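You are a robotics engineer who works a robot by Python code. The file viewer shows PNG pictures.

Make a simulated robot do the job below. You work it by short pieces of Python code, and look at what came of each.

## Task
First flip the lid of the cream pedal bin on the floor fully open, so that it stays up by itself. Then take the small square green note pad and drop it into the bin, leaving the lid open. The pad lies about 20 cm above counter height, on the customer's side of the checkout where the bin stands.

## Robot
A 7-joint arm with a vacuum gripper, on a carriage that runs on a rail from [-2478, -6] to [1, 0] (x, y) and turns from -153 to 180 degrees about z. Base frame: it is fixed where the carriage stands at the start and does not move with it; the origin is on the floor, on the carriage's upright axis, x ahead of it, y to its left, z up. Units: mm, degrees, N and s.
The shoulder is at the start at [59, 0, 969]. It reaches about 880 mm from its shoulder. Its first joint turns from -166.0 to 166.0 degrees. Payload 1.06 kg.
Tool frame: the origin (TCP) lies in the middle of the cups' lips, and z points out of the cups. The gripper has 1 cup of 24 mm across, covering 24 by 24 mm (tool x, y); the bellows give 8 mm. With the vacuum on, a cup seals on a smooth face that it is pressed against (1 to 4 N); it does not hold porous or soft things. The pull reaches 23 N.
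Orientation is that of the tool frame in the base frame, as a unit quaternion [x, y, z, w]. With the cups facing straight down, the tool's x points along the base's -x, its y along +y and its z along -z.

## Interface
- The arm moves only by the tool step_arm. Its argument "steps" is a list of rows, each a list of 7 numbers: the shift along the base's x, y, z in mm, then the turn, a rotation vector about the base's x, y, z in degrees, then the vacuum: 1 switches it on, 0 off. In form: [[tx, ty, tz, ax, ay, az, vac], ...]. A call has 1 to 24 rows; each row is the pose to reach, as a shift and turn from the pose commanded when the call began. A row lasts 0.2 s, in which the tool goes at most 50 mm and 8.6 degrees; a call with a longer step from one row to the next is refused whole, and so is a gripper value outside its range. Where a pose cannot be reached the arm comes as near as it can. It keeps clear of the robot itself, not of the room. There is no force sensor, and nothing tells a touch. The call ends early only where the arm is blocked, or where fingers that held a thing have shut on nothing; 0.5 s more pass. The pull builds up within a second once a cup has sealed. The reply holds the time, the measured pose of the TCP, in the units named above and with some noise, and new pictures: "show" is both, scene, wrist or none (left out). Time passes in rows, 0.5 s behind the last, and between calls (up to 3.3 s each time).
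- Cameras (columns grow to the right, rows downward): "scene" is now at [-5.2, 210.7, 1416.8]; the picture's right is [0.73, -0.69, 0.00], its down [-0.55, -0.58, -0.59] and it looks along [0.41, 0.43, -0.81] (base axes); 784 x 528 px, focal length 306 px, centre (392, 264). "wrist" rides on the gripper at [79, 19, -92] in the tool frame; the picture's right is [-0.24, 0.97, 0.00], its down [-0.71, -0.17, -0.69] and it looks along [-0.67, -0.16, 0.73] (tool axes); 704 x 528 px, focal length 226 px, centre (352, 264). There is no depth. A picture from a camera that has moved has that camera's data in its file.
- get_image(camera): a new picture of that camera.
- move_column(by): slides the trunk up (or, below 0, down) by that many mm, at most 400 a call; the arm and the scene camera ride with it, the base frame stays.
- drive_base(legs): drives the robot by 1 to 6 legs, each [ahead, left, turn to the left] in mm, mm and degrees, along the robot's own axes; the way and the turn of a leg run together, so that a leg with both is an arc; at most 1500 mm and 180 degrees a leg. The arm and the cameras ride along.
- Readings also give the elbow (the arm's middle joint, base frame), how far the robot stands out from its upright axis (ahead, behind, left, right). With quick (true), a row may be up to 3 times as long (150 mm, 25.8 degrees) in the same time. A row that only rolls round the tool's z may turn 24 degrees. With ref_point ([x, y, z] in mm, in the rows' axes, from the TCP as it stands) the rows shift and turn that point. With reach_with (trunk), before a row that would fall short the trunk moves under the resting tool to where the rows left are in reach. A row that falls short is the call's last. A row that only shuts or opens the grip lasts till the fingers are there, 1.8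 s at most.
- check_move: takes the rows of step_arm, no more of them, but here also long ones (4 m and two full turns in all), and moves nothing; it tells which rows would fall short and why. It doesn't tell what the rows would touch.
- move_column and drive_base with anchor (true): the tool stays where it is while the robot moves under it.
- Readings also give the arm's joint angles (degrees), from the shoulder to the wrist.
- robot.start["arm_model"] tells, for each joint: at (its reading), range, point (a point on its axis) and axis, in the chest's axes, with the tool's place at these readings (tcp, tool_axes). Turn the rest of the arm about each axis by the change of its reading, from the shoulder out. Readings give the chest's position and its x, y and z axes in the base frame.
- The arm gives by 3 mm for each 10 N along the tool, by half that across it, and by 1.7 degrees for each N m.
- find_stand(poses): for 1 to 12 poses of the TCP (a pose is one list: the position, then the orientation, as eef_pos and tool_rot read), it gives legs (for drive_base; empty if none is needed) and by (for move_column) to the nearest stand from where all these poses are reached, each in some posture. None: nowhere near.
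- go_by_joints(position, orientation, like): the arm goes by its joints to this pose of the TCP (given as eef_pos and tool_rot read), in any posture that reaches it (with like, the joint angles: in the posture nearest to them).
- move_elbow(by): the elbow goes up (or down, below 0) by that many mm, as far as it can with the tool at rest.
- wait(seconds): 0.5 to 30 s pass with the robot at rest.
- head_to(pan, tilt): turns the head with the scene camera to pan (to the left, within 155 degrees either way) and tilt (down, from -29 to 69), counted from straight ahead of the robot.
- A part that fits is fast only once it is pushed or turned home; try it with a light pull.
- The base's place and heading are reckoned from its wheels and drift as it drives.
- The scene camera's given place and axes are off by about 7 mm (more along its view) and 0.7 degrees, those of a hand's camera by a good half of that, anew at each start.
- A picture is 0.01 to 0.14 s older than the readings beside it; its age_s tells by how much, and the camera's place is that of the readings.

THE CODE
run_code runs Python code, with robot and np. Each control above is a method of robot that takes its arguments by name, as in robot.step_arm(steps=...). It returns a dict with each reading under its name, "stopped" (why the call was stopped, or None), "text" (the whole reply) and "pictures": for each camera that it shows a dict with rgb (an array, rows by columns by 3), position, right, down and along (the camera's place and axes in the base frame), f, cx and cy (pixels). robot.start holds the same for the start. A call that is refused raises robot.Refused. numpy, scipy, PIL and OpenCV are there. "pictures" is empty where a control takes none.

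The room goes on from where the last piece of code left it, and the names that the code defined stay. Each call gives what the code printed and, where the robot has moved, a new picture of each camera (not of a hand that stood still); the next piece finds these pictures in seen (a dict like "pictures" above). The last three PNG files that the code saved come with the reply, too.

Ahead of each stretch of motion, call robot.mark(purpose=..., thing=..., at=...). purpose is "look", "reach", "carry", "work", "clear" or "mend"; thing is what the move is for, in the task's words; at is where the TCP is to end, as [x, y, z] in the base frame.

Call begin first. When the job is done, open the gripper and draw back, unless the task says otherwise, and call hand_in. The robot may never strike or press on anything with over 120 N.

Request:
begin()

```text
The code runs in /workdir/runs/start0.
clock: 0.0
eef_pos: [386.5, 5.2, 1275.3]
tool_rot: [-0.001, 1.0, 0.0, -0.001]
joint angles: [-2.9, -2.4, -1.7, 69.1, -0.1, 113.3, 1.2]
elbow: [82.7, 2.2, 1303.0]
trunk travel left (down, up): [-376.0, 214.0]
robot x, y, heading: [-4.1, -0.5, 0.0]
stands out: [428.0, 2688.0, 254.0, 219.0]
chest position: [-0.5, -0.5, 968.5]
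chest axes: [[1.0, 0.0, 0.0], [0.0, 1.0, 0.0], [0.0, 0.0, 1.0]]
head pan, tilt: [46.5, 53.6]
at 0 s; pictures: scene, wrist
```

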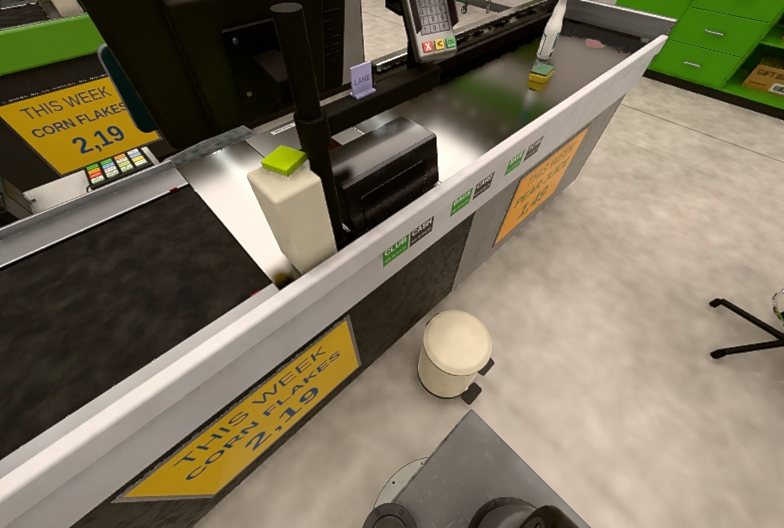

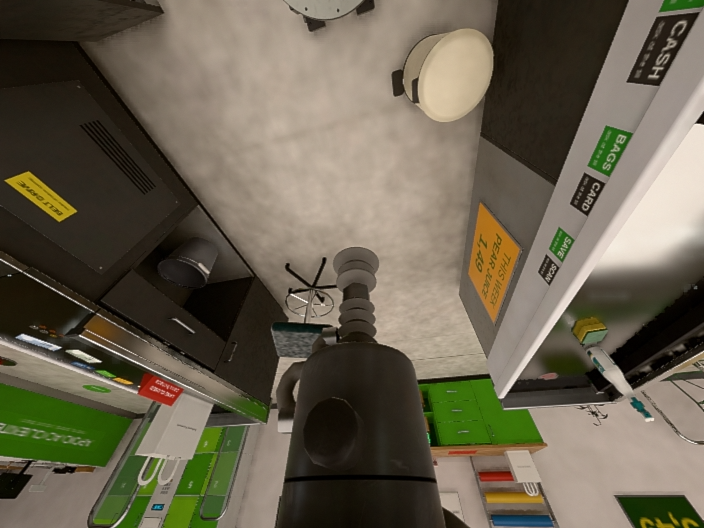

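```python
import json, pickle
from PIL import Image
S=robot.start
for k,v in S.items():
    if k=='pictures':
        for c,p in v.items():
            print(c,{a:b for a,b in p.items() if a!='rgb'})
    else: print(k,v)
def crop(p,box,s,name):
    im=Image.fromarray(p['rgb']).crop(box); im=im.resize((im.width*s,im.height*s),Image.BICUBIC); im.save(name)
P0=S['pictures']
crop(P0['scene'],(400,290,520,420),7,'a.png')
crop(P0['wrist'],(380,15,510,135),7,'b.png')
crop(P0['scene'],(220,110,380,300),5,'c.png')
```

```text
stopped None
text clock: 0.0
eef_pos: [386.5, 5.2, 1275.3]
tool_rot: [-0.001, 1.0, 0.0, -0.001]
joint angles: [-2.9, -2.4, -1.7, 69.1, -0.1, 113.3, 1.2]
elbow: [82.7, 2.2, 1303.0]
trunk travel left (down, up): [-376.0, 214.0]
robot x, y, heading: [-4.1, -0.5, 0.0]
stands out: [428.0, 2688.0, 254.0, 219.0]
chest position: [-0.5, -0.5, 968.5]
chest axes: [[1.0, 0.0, 0.0], [0.0, 1.0, 0.0], [0.0, 0.0, 1.0]]
head pan, tilt: [46.5, 53.6]
clock 0.0
eef_pos [386.5, 5.2, 1275.3]
tool_rot [-0.001, 1.0, 0.0, -0.001]
joint angles [-2.9, -2.4, -1.7, 69.1, -0.1, 113.3, 1.2]
elbow [82.7, 2.2, 1303.0]
trunk travel left (down, up) [-376.0, 214.0]
robot x, y, heading [-4.1, -0.5, 0.0]
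stands out [428.0, 2688.0, 254.0, 219.0]
chest position [-0.5, -0.5, 968.5]
chest axes [[1.0, 0.0, 0.0], [0.0, 1.0, 0.0], [0.0, 0.0, 1.0]]
head pan, tilt [46.5, 53.6]
scene {'position': array([  -5.2,  210.7, 1416.8]), 'right': array([ 0.7253, -0.6884,  0.    ]), 'down': array([-0.5542, -0.5839, -0.5933]), 'along': array([ 0.4084,  0.4303, -0.805 ]), 'f': 305.8, 'cx': 392.0, 'cy': 264.0, 'age_s': 0.036}
wrist {'position': array([ 307.7,   25.5, 1367.6]), 'right': array([2.359e-01, 9.718e-01, 7.000e-04]), 'down': array([ 0.7077, -0.1723,  0.6851]), 'along': array([ 0.6659, -0.1611, -0.7284]), 'f': 225.6, 'cx': 352.0, 'cy': 264.0, 'age_s': 0.042}
arm_model {'at': [-2.9, -2.45, -1.7, 69.11, -0.08, 113.33, 1.17], 'range': [[-164.0, 164.0], [-84.0, 118.0], [-147.0, 147.0], [2.0, 147.0], [-164.0, 164.0], [-115.0, 115.0], [-172.0, 172.0]], 'point': [[60.0, 0.0, -163.7], [60.0, 0.0, 0.0], [55.8, -0.2, 99.3], [82.8, 0.1, 332.6], [170.3, 1.8, 410.7], [387.3, 6.2, 504.3], [387.3, 6.2, 434.3]], 'axis': [[0.0, 0.0, -1.0], [-0.0506, 0.9987, 0.0], [-0.0426, -0.0022, 0.9991], [-0.021, 0.9998, 0.0013], [0.918, 0.0187, 0.3961], [-0.0204, 0.9998, 0.0], [0.0001, 0.0, -1.0]], 'slides': [False, False, False, False, False, False, False], 'tcp': [387.3, 6.2, 306.3], 'tool_axes': [[-1.0, 0.0, -0.0001], [0.0, 1.0, 0.0], [0.0001, 0.0, -1.0]]}
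at 0 s; pictures: a.png, b.png, c.png
```

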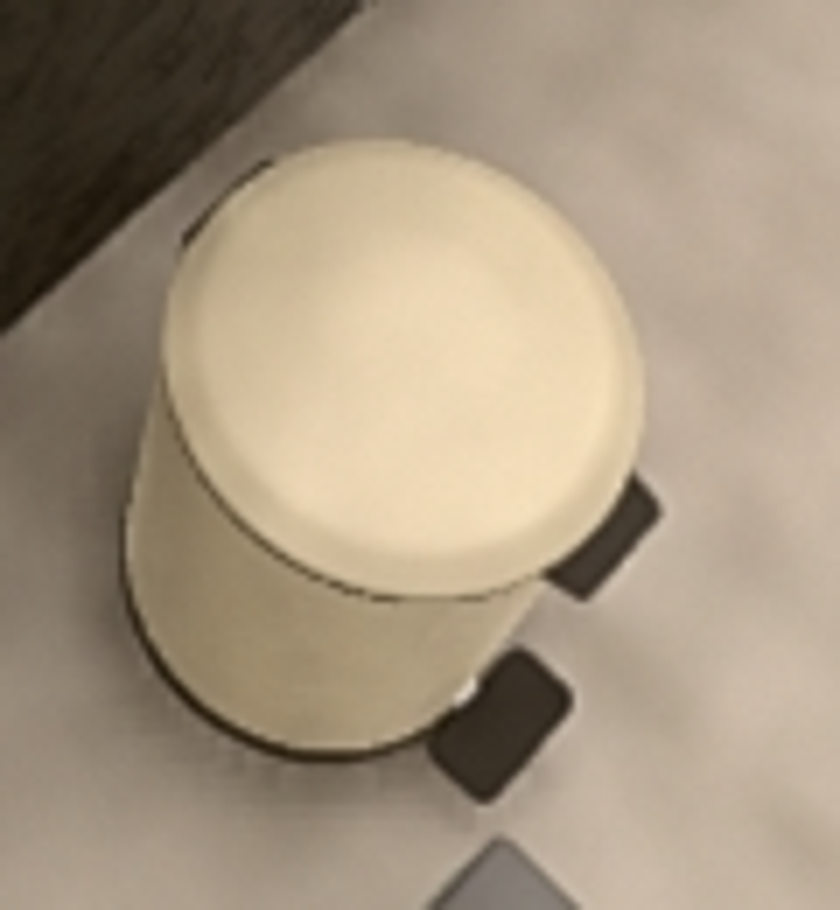

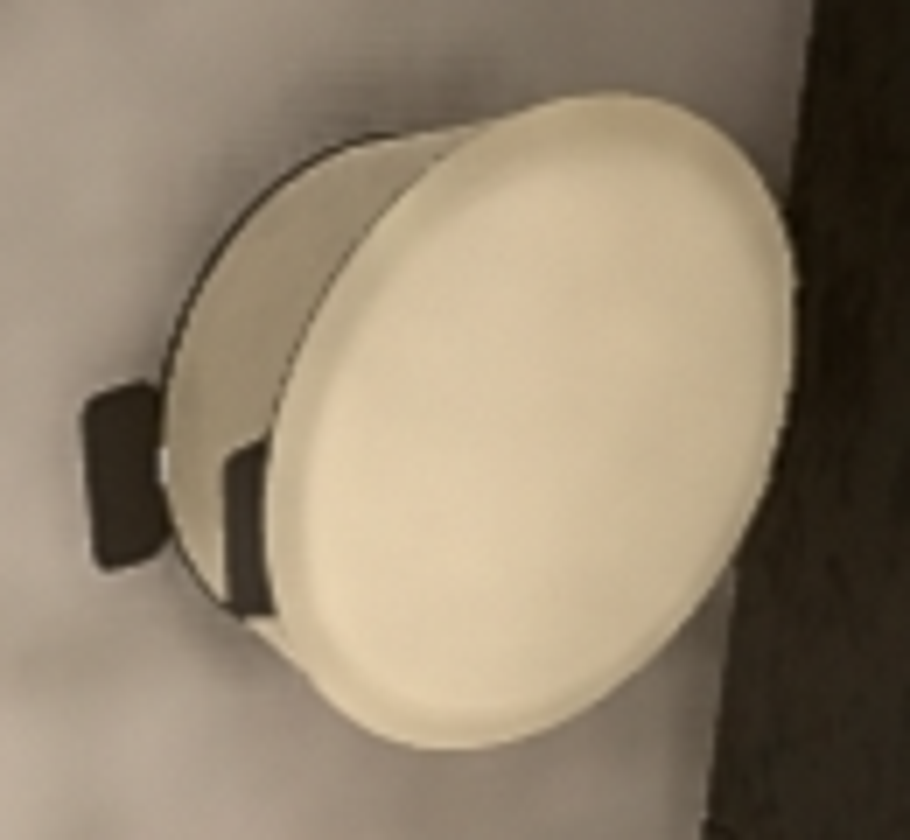

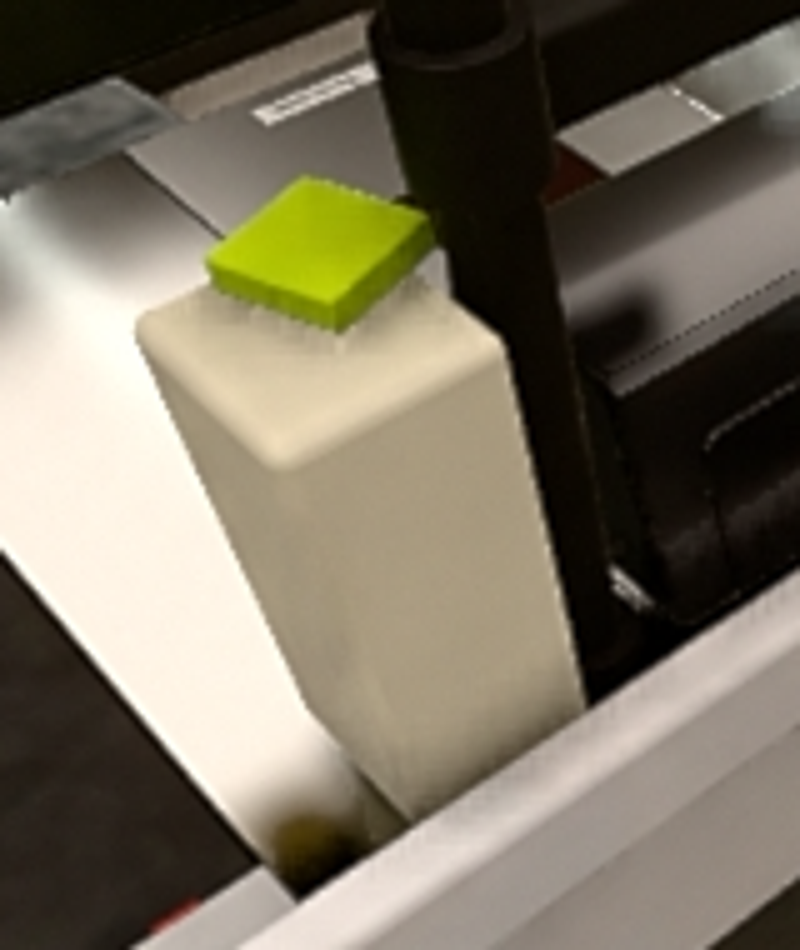

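```python
from scipy.spatial.transform import Rotation as Rot
from scipy.optimize import least_squares
import cv2
np.set_printoptions(precision=1,suppress=True)
def ray(p,u,v):
    d=p['along']+p['right']*(u-p['cx'])/p['f']+p['down']*(v-p['cy'])/p['f']; return np.array(p['position']),d/np.linalg.norm(d)
def atz(p,u,v,z):
    o,d=ray(p,u,v); return o+d*(z-o[2])/d[2]
def aty(p,u,v,y):
    o,d=ray(p,u,v); return o+d*(y-o[1])/d[1]
def proj(p,X):
    X=np.array(X,float)-p['position']; z=X@p['along']; return np.stack([p['cx']+p['f']*(X@p['right'])/z,p['cy']+p['f']*(X@p['down'])/z],-1)
def tri(*obs):
    A=np.zeros((3,3));b=np.zeros(3)
    for p,u,v in obs:
        o,d=ray(p,u,v);M=np.eye(3)-np.outer(d,d);A+=M;b+=M@o
    X=np.linalg.solve(A,b)
    return X,[proj(p,X)-(u,v) for p,u,v in obs]
s0,w0=P0['scene'],P0['wrist']
a=lambda x,y:(s0,400+x/7,290+y/7)
b=lambda x,y:(w0,380+x/7,15+y/7)
print('tab -x corner',tri(a(584,600),b(224,455)))
print('tab +x corner',tri(a(664,512),b(226,612)))
print('pedal -x',tri(a(484,808),b(80,400)))
print('pedal +x',tri(a(578,700),b(97,575)))
print('lid c',tri(a(405,355),b(540,430)))
for uv in [(360,368),(400,336),(452,291),(500,247),(575,180)]: print('counter foot',atz(s0,*uv,0))
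for uv in [(497,0),(481,135),(459,290)]: print('counter foot w',atz(w0,*uv,0))
print('CASH', tri((s0,421,230),(w0,662,48)))
print('BAGS', tri((s0,461,202),(w0,610,151)))
print('end', tri((s0,667,36),(w0,499,398)))
Image.fromarray(s0['rgb']).resize((1568,1056),Image.BICUBIC).save('a.png')
Image.fromarray(w0['rgb']).resize((1408,1056),Image.BICUBIC).save('b.png')
```

```text
tab -x corner (array([429.6, 217.3, 357.8]), [array([0.6, 1.8]), array([1.6, 0.7])])
tab +x corner (array([496.1, 215.8, 351.5]), [array([0.6, 1.8]), array([1.5, 0.6])])
pedal -x (array([417.3, 188. ,  44.5]), [array([0.6, 1.7]), array([1.4, 0.5])])
pedal +x (array([510.9, 187.8,  37.5]), [array([0.4, 1.3]), array([1. , 0.4])])
lid c (array([449.7, 354.1, 393.8]), [array([0.2, 0.7]), array([0.7, 0.3])])
counter foot [197.5 638.2  -0. ]
counter foot [440.1 622.9   0. ]
counter foot [824.  613.4  -0. ]
counter foot [1270.9  613.8    0. ]
counter foot [2189.8  605.1    0. ]
counter foot w [298.2 620.2   0. ]
counter foot w [791.5 627.8   0. ]
counter foot w [2118.2  615.3    0. ]
CASH (array([432.5, 559.9, 816. ]), [array([0. , 0.1]), array([0.2, 0.1])])
BAGS (array([609.6, 565. , 805.9]), [array([ 0. , -1.2]), array([-1.5, -0.9])])
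end (array([2123.7,  567. ,  895.2]), [array([ 0.3, -0.6]), array([-0.2, -0.4])])
at 0 s; pictures: a.png, b.png
```

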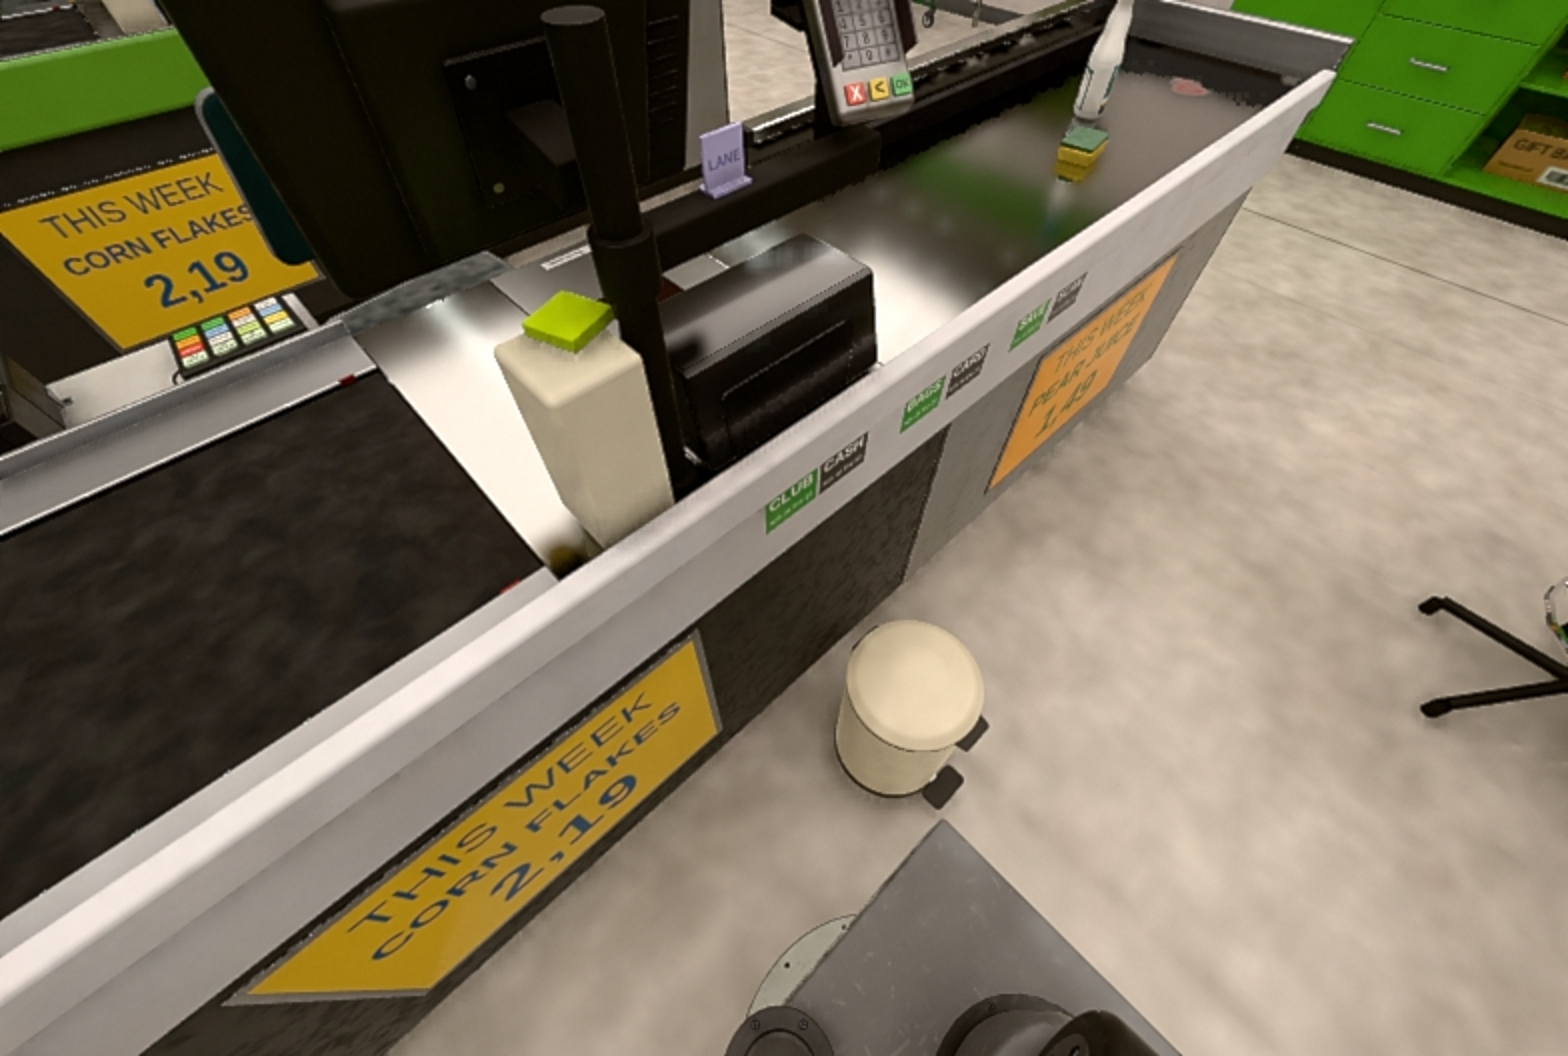

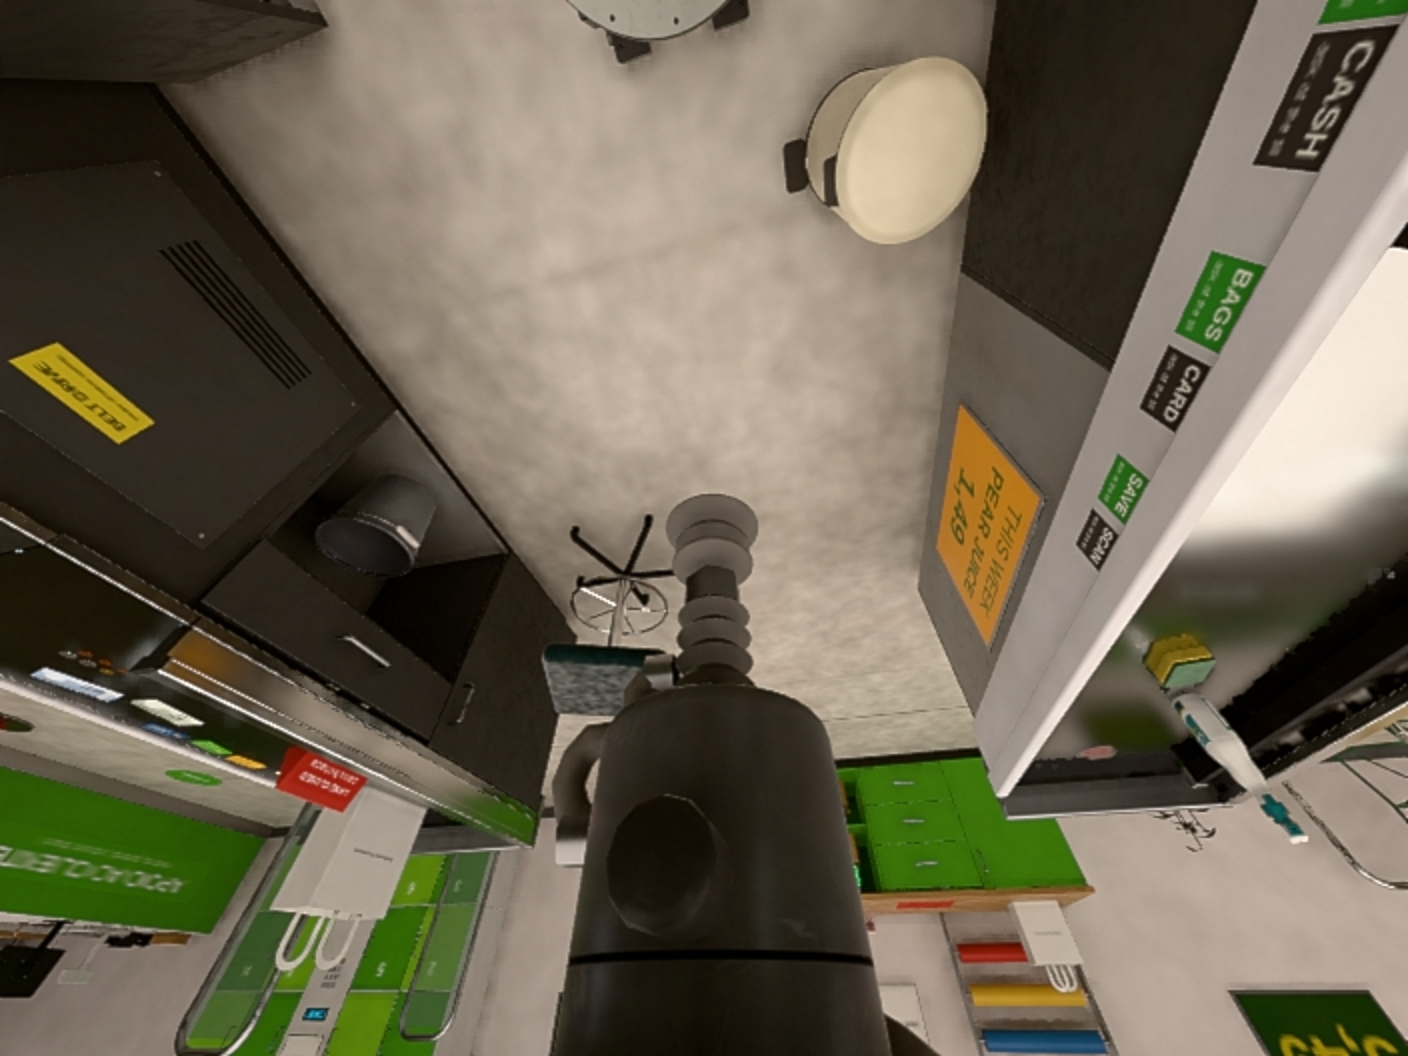

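```python
def avg(cam,n=5):
    ps=[robot.get_image(camera=cam)['pictures'][cam] for _ in range(n)]
    p=dict(ps[-1]); p['rgb']=np.mean([q['rgb'].astype(float) for q in ps],0).round().astype(np.uint8)
    for k in ['position','right','down','along']: p[k]=np.mean([q[k] for q in ps],0)
    return p
sA=avg('scene',3); wA=avg('wrist',3)
print({k:v for k,v in sA.items() if k!='rgb'});print({k:v for k,v in wA.items() if k!='rgb'})
AM=S['arm_model']
def fk(q,chest=np.array([0,0,968.5]),Rc=np.eye(3),allp=False):
    R=np.eye(3);t=np.zeros(3);pts=[]
    for i in range(7):
        p=np.array(AM['point'][i]);ax=np.array(AM['axis'][i]);ax/=np.linalg.norm(ax)
        pts.append(Rc@(R@p+t)+chest)
        Ri=Rot.from_rotvec(ax*np.radians(q[i]-AM['at'][i])).as_matrix()
        t=R@(p-Ri@p)+t;R=R@Ri
    P=Rc@(R@np.array(AM['tcp'])+t)+chest;Rt=Rc@R@np.array(AM['tool_axes']).T
    return (P,Rt,pts) if allp else (P,Rt)
print(fk(S['joint angles']))
print('platform corner',atz(s0,471,410,805),atz(s0,471,410,700))
for z in (1040,1080,1120): print(z,[atz(s0,220+x/5,110+y/5,z) for x,y in [(207,260),(305,177),(430,211),(335,303)]])
crop(sA,(400,290,520,420),8,'a.png');crop(wA,(380,15,510,135),8,'b.png');crop(sA,(240,130,330,215),10,'c.png')
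```

```text
{'position': array([  -5.2,  210.7, 1416.8]), 'right': array([ 0.7, -0.7,  0. ]), 'down': array([-0.6, -0.6, -0.6]), 'along': array([ 0.4,  0.4, -0.8]), 'f': 305.8, 'cx': 392.0, 'cy': 264.0, 'age_s': 0.036}
{'position': array([ 307.7,   25.5, 1367.6]), 'right': array([0.2, 1. , 0. ]), 'down': array([ 0.7, -0.2,  0.7]), 'along': array([ 0.7, -0.2, -0.7]), 'f': 225.6, 'cx': 352.0, 'cy': 264.0, 'age_s': 0.042}
(array([ 387.7,    6.2, 1274.6]), array([[-1.,  0., -0.],
       [ 0.,  1., -0.],
       [ 0., -0., -1.]]))
platform corner [181.  195.9 805. ] [212.9 193.4 700. ]
1040 [array([ 170.8,  781.1, 1040. ]), array([ 230.8,  804.9, 1040. ]), array([ 255.6,  747.2, 1040. ]), array([ 193.3,  721.1, 1040. ])]
1080 [array([ 152.1,  720.6, 1080. ]), array([ 205.7,  741.8, 1080. ]), array([ 227.9,  690.3, 1080. ]), array([ 172.2,  666.9, 1080. ])]
1120 [array([ 133.4,  660. , 1120. ]), array([ 180.7,  678.8, 1120. ]), array([ 200.2,  633.3, 1120. ]), array([ 151.2,  612.8, 1120. ])]
at 0 s; pictures: a.png, b.png, c.png
```

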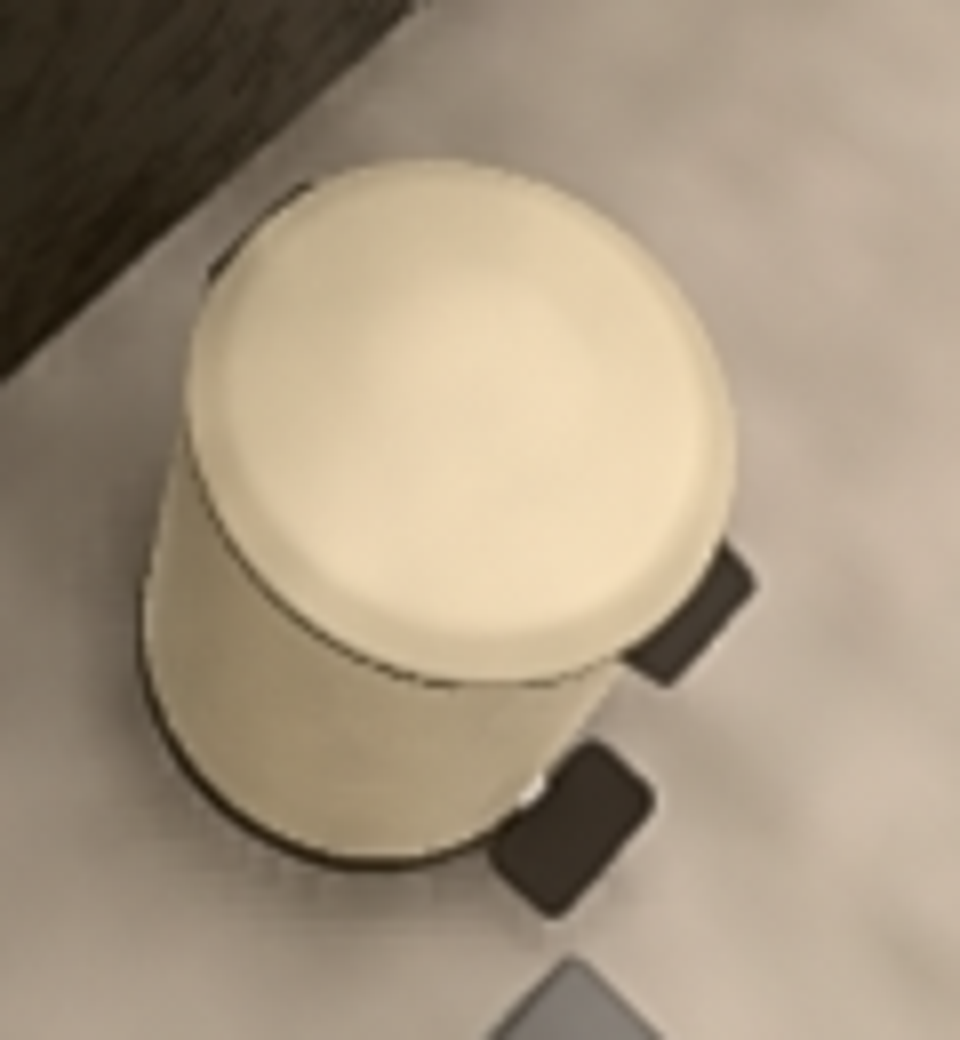

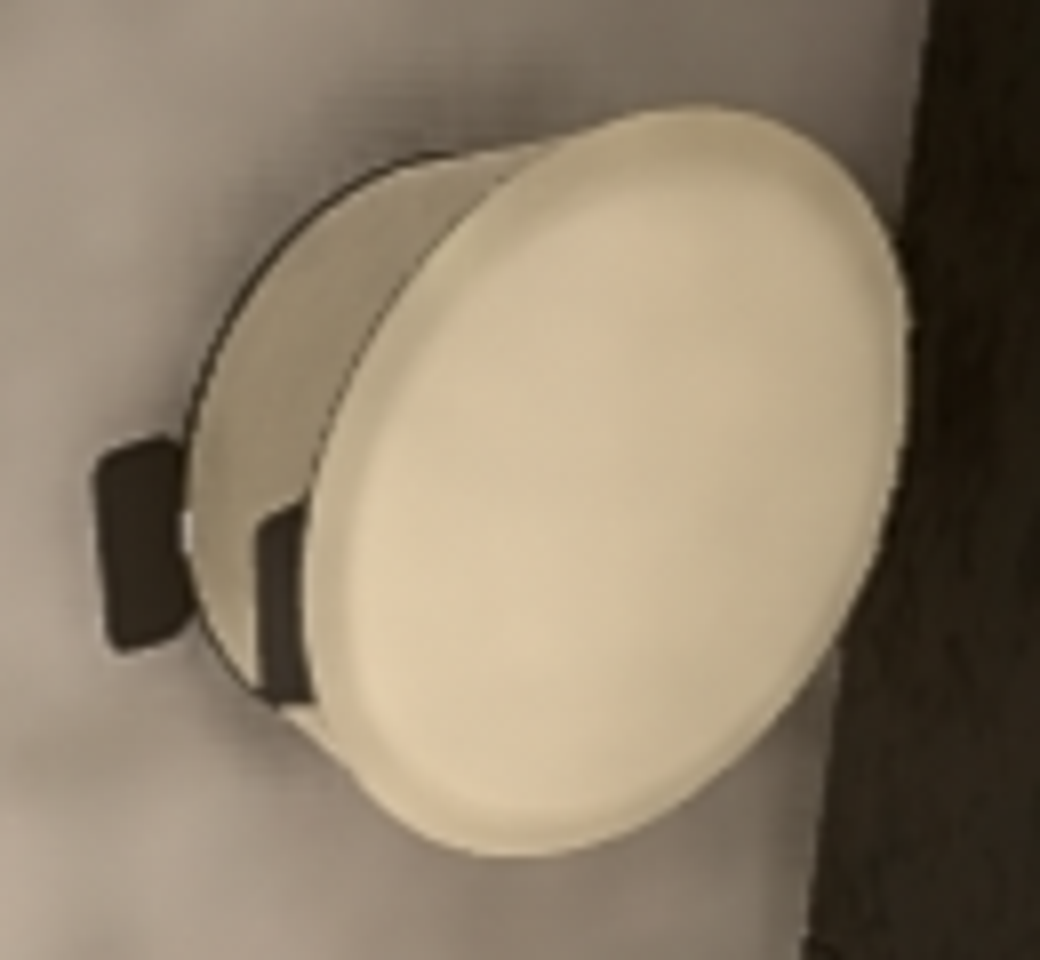

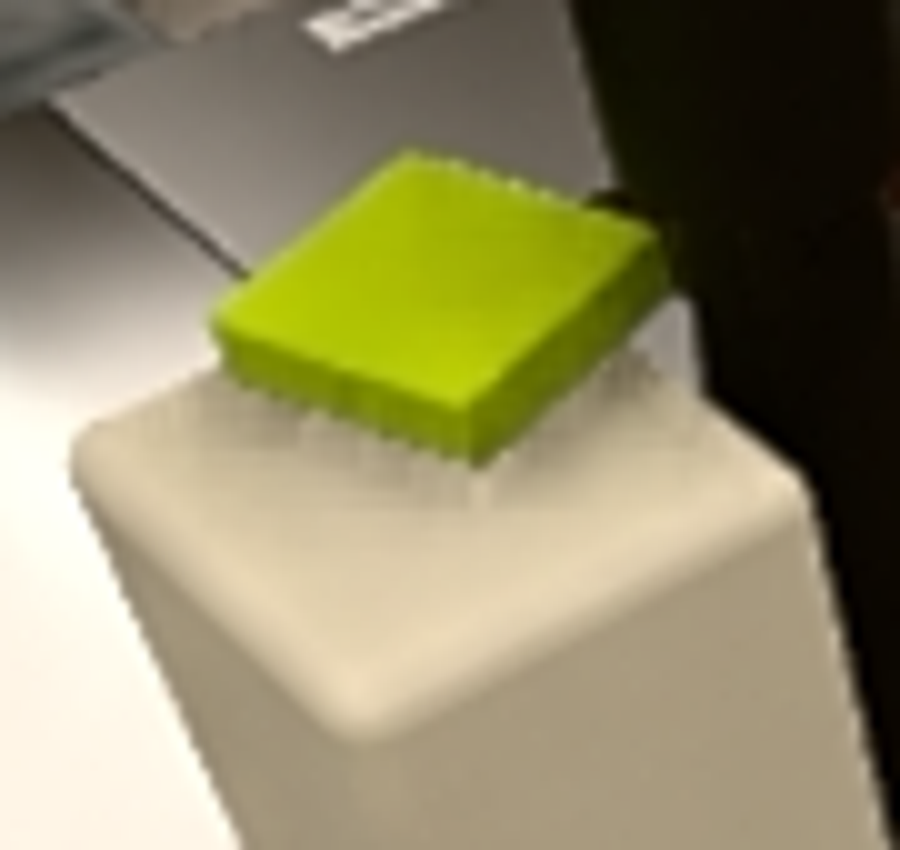

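```python
Rdown=Rot.from_quat([0,1,0,0])
def Rlid(pitch,yaw): # pitch: below horizontal; yaw: from +y toward +x
    return Rot.from_euler('z',-yaw,degrees=True)*Rot.from_euler('x',90-pitch,degrees=True)*Rdown
lo=np.array(AM['range'])[:,0];hi=np.array(AM['range'])[:,1]
def ik(P,R,q0,h=968.5,head=0):
    Rc=Rot.from_euler('z',head,degrees=True).as_matrix()
    def f(q):
        p,r=fk(q,np.array([0,0,h]),Rc)
        return np.r_[p-P,300*(Rot.from_matrix(r)*R.inv()).as_rotvec(),0.02*(q-q0)]
    s=least_squares(f,np.clip(q0,lo+.1,hi-.1),bounds=(lo,hi));return s.x,np.linalg.norm(s.fun[:6])
q0=np.array(S['joint angles'])
for h in (620,700,760):
  for yaw in (0,25):
    q=q0.copy();print('h',h,'yaw',yaw)
    A=np.array([386.5,5,1275-968.5+h]);B=np.array([463,200,330])
    rv=(Rlid(10,yaw)*Rdown.inv()).as_rotvec()
    for t in np.linspace(0,1,11):
        q,e=ik(A+(B-A)*t,Rot.from_rotvec(rv*t)*Rdown,q,h)
    print(q,round(e,1))
    for th in (0,30,60,90,100):
        P=np.array([463,490-250*np.cos(np.radians(th)),345+250*np.sin(np.radians(th))])
        q,e=ik(P,Rlid(10,yaw),q,h);print(th,q,round(e,1))
poses=[[463,200,330]+list(Rlid(10,0).as_quat()),[463,530,600]+list(Rlid(10,0).as_quat())]
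print(robot.find_stand(poses=poses)['text'])
Rp=Rot.from_euler('z',70,degrees=True)*Rdown
print(robot.find_stand(poses=[[168,655,1110]+list(Rp.as_quat()),[168,655,1160]+list(Rp.as_quat())])['text'])
```

```text
h 620 yaw 0
[  7.7  69.5   8.8 103.8  83.1  72.5 -82.1] 0.0
0 [  4.8  67.6  11.8 105.2  86.9  69.3 -81.7] 0.0
30 [  3.7  47.8  16.5 115.2  90.4  66.6 -72.1] 0.0
60 [ -3.2  37.4  23.3 112.7  97.2  58.3 -60.7] 0.0
90 [-15.4  41.6  27.4  98.5 101.9  45.7 -54.2] 0.0
100 [-20.   45.8  27.8  91.7 102.3  41.8 -53.1] 0.0
h 620 yaw 25
[  2.7  67.6   6.1 118.6 116.5  77.5 -98. ] 0.0
0 [ -0.5  65.4   9.7 119.6 121.8  74.8 -98.7] 0.0
30 [ -1.6  43.1  15.5 130.  127.4  66.8 -90.1] 0.0
60 [ -9.1  30.5  23.6 126.4 139.2  53.1 -83. ] 0.0
90 [-22.9  34.6  25.8 110.4 153.3  40.1 -87.4] 0.0
100 [-28.3  38.9  25.  103.3 157.8  37.1 -90.5] 0.0
h 700 yaw 0
[  9.   83.3  10.1  92.1  80.2  70.8 -83.6] 0.0
0 [  6.2  81.4  13.2  94.1  83.5  67.4 -83.9] 0.0
30 [  6.   61.7  18.5 109.   88.1  63.7 -79.2] 0.0
60 [ -0.3  50.6  26.5 110.1  96.6  55.6 -71.3] 0.0
90 [-12.5  53.2  31.3  97.3 103.   44.5 -66. ] 0.0
100 [-17.4  57.   31.8  90.3 103.7  41.  -64.7] 0.0
h 700 yaw 25
[   4.8   81.8    7.5  106.7  114.1   76.4 -100.9] 0.0
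0 [   1.9   79.9   11.2  108.3  118.7   73.8 -102.4] 0.0
30 [  1.4  58.9  17.4 123.3 125.6  68.2 -99.5] 0.0
60 [ -5.7  45.8  26.7 123.7 139.8  57.5 -95.9] 0.0
90 [-19.2  47.6  30.3 109.2 154.5  46.4 -98.9] 0.0
100 [ -24.4   51.2   30.   101.9  158.4   43.3 -101. ] 0.0
h 760 yaw 0
[  9.3  93.9  10.8  80.9  77.6  70.4 -82.6] 0.0
0 [  6.6  91.9  13.9  83.4  80.4  66.9 -83.2] 0.0
30 [  7.   72.2  19.3 102.3  85.5  62.  -82.3] 0.0
60 [  1.1  61.   27.8 106.2  94.7  53.8 -77.4] 0.0
90 [-11.   62.8  33.4  94.3 101.9  43.6 -72.8] 0.0
100 [-16.   66.2  34.   87.1 102.5  40.5 -71.1] 0.0
h 760 yaw 25
[   5.8   92.3    8.3   95.9  111.8   75.1 -100.8] 0.0
0 [   3.    90.5   11.9   98.   115.9   72.5 -102.9] 0.0
30 [   2.9   70.2   18.   116.3  123.1   68.3 -103.9] 0.0
60 [  -3.8   57.6   27.7  119.5  138.    59.5 -103.2] 0.0
90 [ -17.1   58.2   32.6  106.2  152.7   49.6 -105.7] 0.0
100 [ -22.1   61.4   32.9   98.8  156.2   46.6 -107.2] 0.0
legs: []
by: -300.0
legs: [[0.0, 0.0, 60.0]]
by: 200.0
at 0 s; pictures: scene, wrist
```

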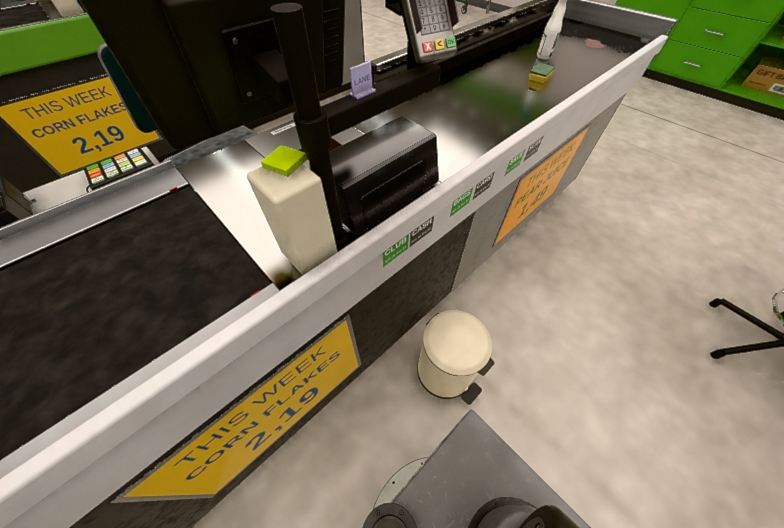

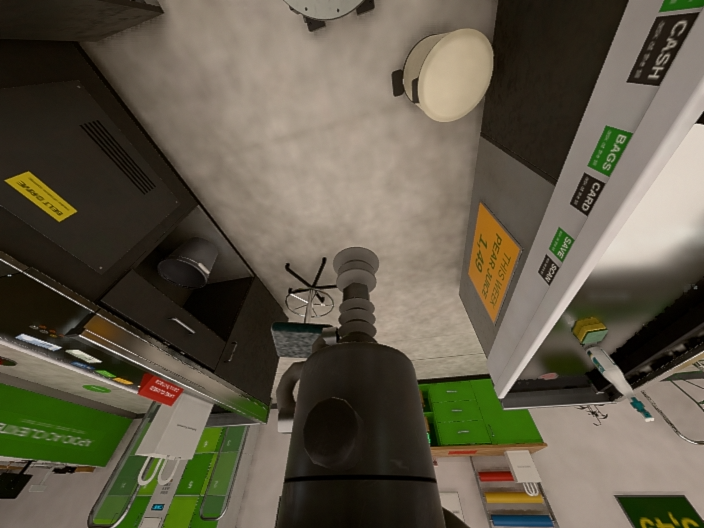

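```python
robot.mark(purpose="reach",thing="lid of the cream pedal bin",at=[463,230,330])
r=robot.move_column(by=-300);print(r['text'])
sB=avg('scene',3); wB=avg('wrist',3)
print(sB['position'],wB['position'])
c=proj(sB,[460,340,250]);print(c);boxs=(int(c[0])-70,int(c[1])-80,int(c[0])+70,int(c[1])+70);print(boxs);crop(sB,boxs,7,'a.png')
c=proj(wB,[460,340,300]);print(c);boxw=(int(c[0])-95,int(c[1])-80,int(c[0])+95,int(c[1])+90);print(boxw);crop(wB,boxw,6,'b.png')
```

```text
clock: 4.3
eef_pos: [385.5, 6.4, 975.2]
tool_rot: [-0.001, 1.0, 0.0, -0.001]
joint angles: [-3.1, -2.4, -2.0, 68.9, -0.1, 113.5, 1.1]
elbow: [81.1, 0.7, 1001.2]
trunk travel left (down, up): [-76.0, 514.0]
robot x, y, heading: [-4.1, -0.5, 0.0]
stands out: [428.0, 2688.0, 254.0, 218.0]
chest position: [-2.0, 0.1, 669.5]
chest axes: [[1.0, 0.0, 0.0], [0.0, 1.0, 0.0], [0.0, 0.0, 1.0]]
head pan, tilt: [46.5, 53.6]
[  -5.2  210.7 1117. ] [ 306.5   25.6 1067.6]
[472.5 322.7]
(402, 242, 542, 392)
[477.6  90.1]
(382, 10, 572, 180)
at 4 s; pictures: scene, wrist, a.png, b.png
```

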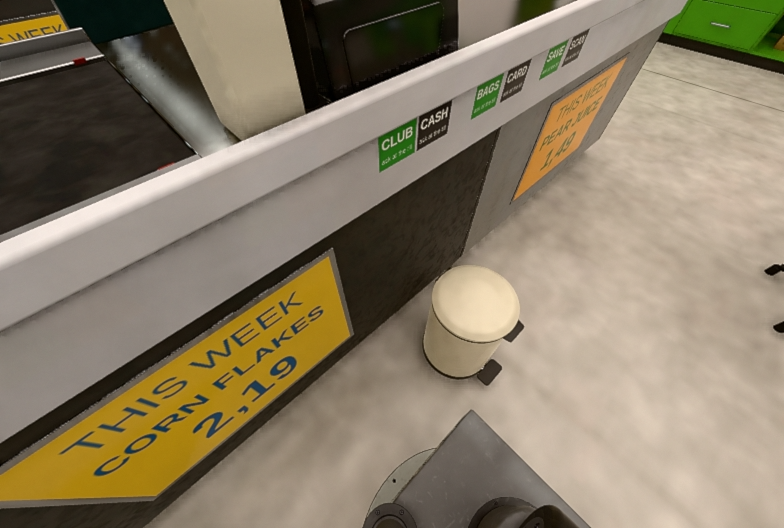

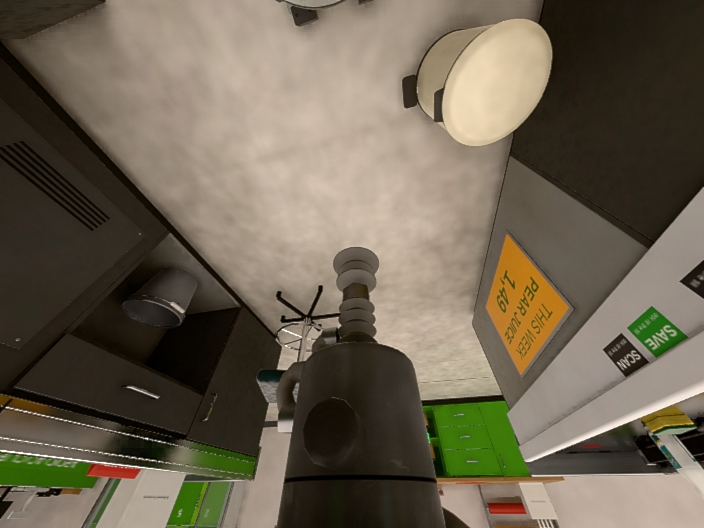

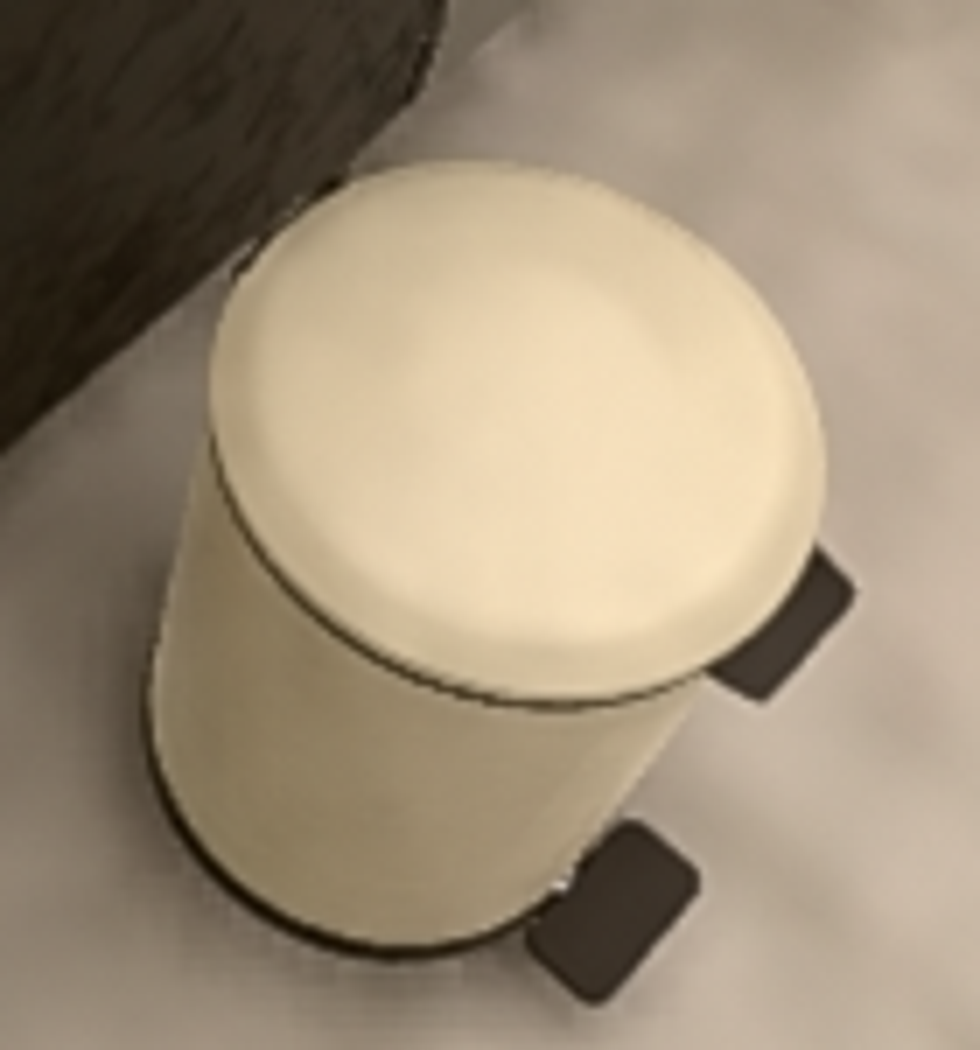

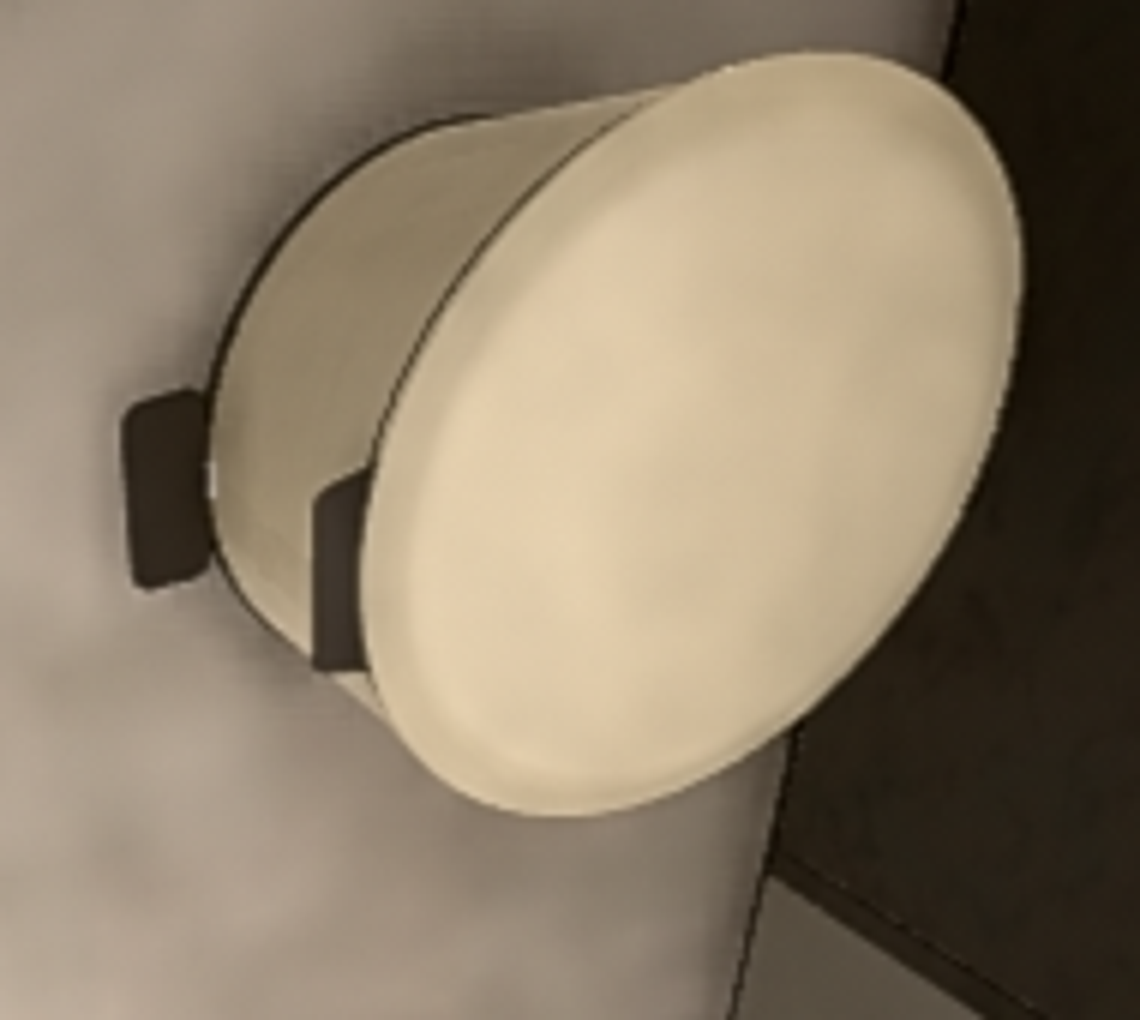

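```python
def corr(p,e):
    M=np.stack([p['right'],p['down'],p['along']],1)
    U,_,Vt=np.linalg.svd(M);M=U@Vt
    M2=M@Rot.from_rotvec(np.radians(e[3:6])).as_matrix()
    q=dict(p);q['position']=p['position']+M@e[:3];q['right'],q['down'],q['along']=M2.T;return q
V={'sA':sA,'wA':wA,'sB':sB,'wB':wB}
T={'sA':(400,290,8),'wA':(380,15,8),'sB':(402,242,7),'wB':(382,10,6)}
def px(k,pts): x,y,s=T[k];return np.array(pts,float)/s+(x,y)
rim={'sA':[(186,430),(215,510),(270,585),(330,637),(430,681),(540,684),(610,661),(730,510),(737,440)],
 'wA':[(505,180),(430,258),(380,325),(330,425),(303,580),(315,690),(400,820)],
 'sB':[(214,445),(250,540),(320,620),(400,670),(480,698),(560,706),(650,692),(700,668),(815,540),(827,470)],
 'wB':[(640,103),(560,165),(490,243),(430,325),(385,425),(361,580),(372,680),(440,778)]}
base={'sA':[(137,630),(155,720),(215,805),(290,855),(380,872),(460,857)],
 'wA':[(430,152),(350,180),(280,240),(220,330),(185,430),(215,645)],
 'sB':[(141,710),(165,810),(230,895),(310,945),(400,962),(480,947)],
 'wB':[(460,114),(390,138),(310,200),(250,280),(212,370),(235,600)]}
pts={'tab1':{'sA':px('sA',(668,690)),'wA':px('wA',(254,520)),'sB':px('sB',(764,704)),'wB':px('wB',(313,496))},
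 'tab2':{'sA':px('sA',(758,585)),'wA':px('wA',(258,705)),'sB':px('sB',(858,592)),'wB':px('wB',(313,672))},
 'ped1':{'sA':px('sA',(553,925)),'wA':px('wA',(92,456)),'sB':px('sB',(595,1012)),'wB':px('wB',(119,408))},
 'ped2':{'sA':px('sA',(660,802)),'wA':px('wA',(111,660)),'sB':px('sB',(706,884)),'wB':px('wB',(134,594))},
 'cash1':{'sA':(411,243.5),'wA':(656,16.5),'sB':(417,152)},
 'post1':{'sA':(494.5,245),'wA':(480.5,202),'sB':(513,203),'wB':(507,233)},
 'post2':{'sA':(589,126.5),'wA':(495,323),'sB':(627,55),'wB':(521.5,375)},
 'post3':{'sA':(521,177),'wA':(520.5,250.5),'sB':(552.5,100),'wB':(570.5,308)},
}
names=list(pts)
X0=[tri(*[(V[k],*uv) for k,uv in pts[n].items()])[0] for n in names]
def res(x):
    es,ew=x[:6],x[6:12];cx,cy,rr,zr,rb=x[12:17];Xs=x[17:].reshape(-1,3)
    C={k:corr(v,es if k[0]=='s' else ew) for k,v in V.items()}
    o=list(es/np.array([4,4,7,.45,.45,.45]))+list(ew/np.array([2.5,2.5,4,.25,.25,.25]))
    for D,z,R in ((rim,zr,rr),(base,0,rb)):
        for k,l in D.items():
            t=np.linspace(0,2*np.pi,1441);uv=proj(C[k],np.stack([cx+R*np.cos(t),cy+R*np.sin(t),z+0*t],1))
            for u in px(k,l):
                i=np.argmin(np.linalg.norm(uv[:-1]-u,axis=1));d=uv[i+1]-uv[i];d/=np.linalg.norm(d);o.append((d[0]*(u-uv[i])[1]-d[1]*(u-uv[i])[0])/0.6)
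    for n,X in zip(names,Xs):
        for k,uv in pts[n].items(): o+=list((proj(C[k],X)-uv)/(0.5 if n[:2] in('ta','pe') else 1))
    return np.array(o)
sol=least_squares(res,np.r_[np.zeros(12),460,360,122,355,122,np.ravel(X0)],loss='soft_l1')
np.set_printoptions(precision=2)
print(sol.x[:6],sol.x[6:12],sol.x[12:17],np.std(sol.fun))
for n,X in zip(names,sol.x[17:].reshape(-1,3)):print(n,X)
es,ew=sol.x[:6],sol.x[6:12]
zr=sol.x[15]
print([atz(corr(sA,es),*px('sA',u),zr+8) for u in [(208,272),(305,183)]],[atz(corr(sB,es),*px('sB',u),zr+8) for u in [(232,272),(340,177)]])
print('cup',proj(wB,r['eef_pos']),proj(corr(wB,ew),r['eef_pos']))
```

```text
[ -1.34   1.09 -12.27  -0.13  -0.02   0.  ] [ 0.44  0.06  4.21 -0.08 -0.02  0.04] [467.38 359.48 127.06 342.11 127.12] 0.7008983712276826
tab1 [434.32 213.86 342.21]
tab2 [501.98 214.37 340.19]
ped1 [420.41 184.97  23.17]
ped2 [515.9  184.56  18.54]
cash1 [395.5  562.93 769.73]
post1 [1073.67  578.86  206.03]
post2 [1656.08  576.56  626.2 ]
post3 [1086.53  588.    622.33]
[array([429.86, 483.19, 350.11]), array([498.87, 482.62, 350.11])] [array([430.99, 483.06, 350.11]), array([503.76, 483.63, 350.11])]
cup [351.18 256.31] [350.4 255.6]
at 4 s; pictures: none, as the robot has not moved
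```

```python
np.set_printoptions(precision=1)
cmdP=np.array([386.,5.8,975.3]);cmdR=Rot.from_quat(r['tool_rot'])
def rows(poses,vac):
    if np.isscalar(vac): vac=[vac]*len(poses)
    return [[float(x) for x in list(np.array(P)-cmdP)+list(np.degrees((R*cmdR.inv()).as_rotvec()))]+[v] for (P,R),v in zip(poses,vac)]
def go(poses,vac=0,**kw):
    global cmdP,cmdR,r
    r=robot.step_arm(steps=rows(poses,vac),**kw);print(r['text'])
    if r['stopped'] is None: cmdP,cmdR=np.array(poses[-1][0],float),poses[-1][1]
    else: cmdP,cmdR=np.array(r['eef_pos']),Rot.from_quat(r['tool_rot'])
    return r
def ease(n,a=0.2):
    t=(np.arange(n)+.5)/n;v=np.minimum(1,np.minimum(t,1-t)/a);return np.cumsum(v)/v.sum()
def bez(ctrl,s):
    from math import comb
    ctrl=np.array(ctrl,float);n=len(ctrl)-1;t=np.linspace(0,1,400)
    C=sum(comb(n,i)*(t**i*(1-t)**(n-i))[:,None]*ctrl[i] for i in range(n+1))
    L=np.r_[0,np.cumsum(np.linalg.norm(np.diff(C,axis=0),axis=1))]
    return np.stack([np.interp(s*L[-1],L,C[:,k]) for k in range(3)],1)
def path(ctrl,R1,n,rs=1.0):
    s=ease(n);Ps=bez([cmdP]+list(ctrl),s);rv=(R1*cmdR.inv()).as_rotvec()
    return [(P,Rot.from_rotvec(rv*min(1,t/rs))*cmdR) for P,t in zip(Ps,s)]
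def stepsz(ps):
    ps=[(cmdP,cmdR)]+ps
    return max(np.linalg.norm(a[0]-b[0]) for a,b in zip(ps,ps[1:])),max(np.degrees((a[1]*b[1].inv()).magnitude()) for a,b in zip(ps,ps[1:]))
RL=Rlid(3,0)
ps=path([[450,60,650],[468,110,330],[468,190,314]],RL,20,0.95)
print(stepsz(ps))
c=robot.check_move(steps=rows(ps,0));print(c['text'])
```

```text
(np.float64(44.04805989902665), np.float64(5.72369215487234))
every row is in reach
at 4 s; pictures: scene, wrist
```

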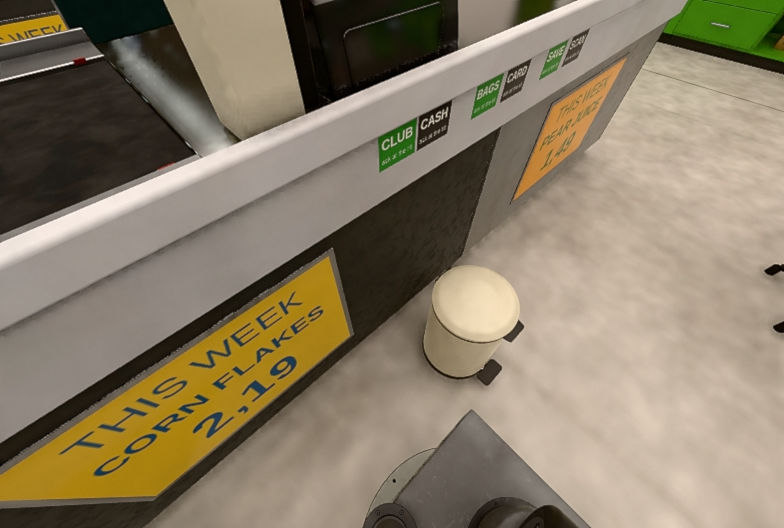

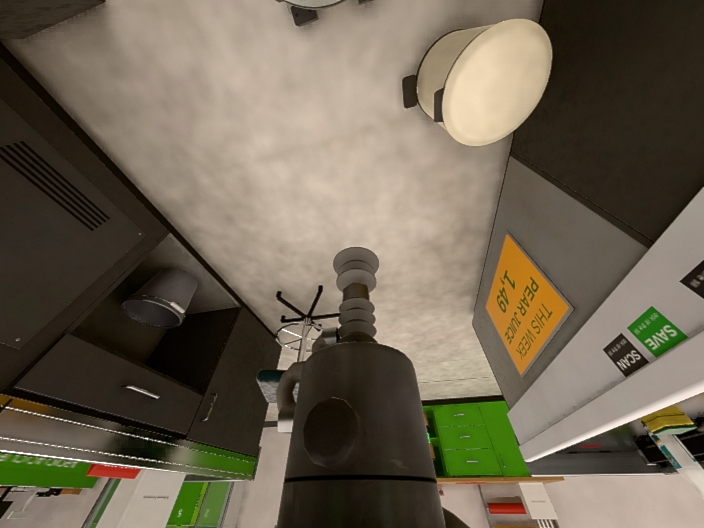

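```python
robot.mark(purpose="reach",thing="lid of the cream pedal bin",at=[468,226,318])
go(ps)
sC=avg('scene',2); wC=avg('wrist',2)
crop(wC,(250,130,530,350),4,'b.png');crop(sC,(410,250,610,430),5,'a.png')
print(proj(corr(wC,ew),sol.x[17:].reshape(-1,3)[:2]))
```

```text
clock: 8.7
eef_pos: [468.6, 190.1, 313.3]
tool_rot: [0.002, 0.725, 0.688, -0.003]
joint angles: [9.9, 84.5, 9.4, 89.8, 79.6, 78.7, -82.3]
elbow: [389.4, -47.8, 663.2]
joints allow a turn about the tool's z of: [250.0, -90.0]
trunk travel left (down, up): [-76.0, 514.0]
robot x, y, heading: [-4.1, -0.5, 0.0]
stands out: [512.0, 2688.0, 254.0, 218.0]
chest position: [-1.6, -0.5, 667.2]
chest axes: [[1.0, 0.0, 0.0], [0.0, 1.0, 0.0], [0.0, 0.0, 1.0]]
head pan, tilt: [46.5, 53.6]
[[394.9 160.9]
 [403.2 262. ]]
at 9 s; pictures: scene, wrist, b.png, a.png
```

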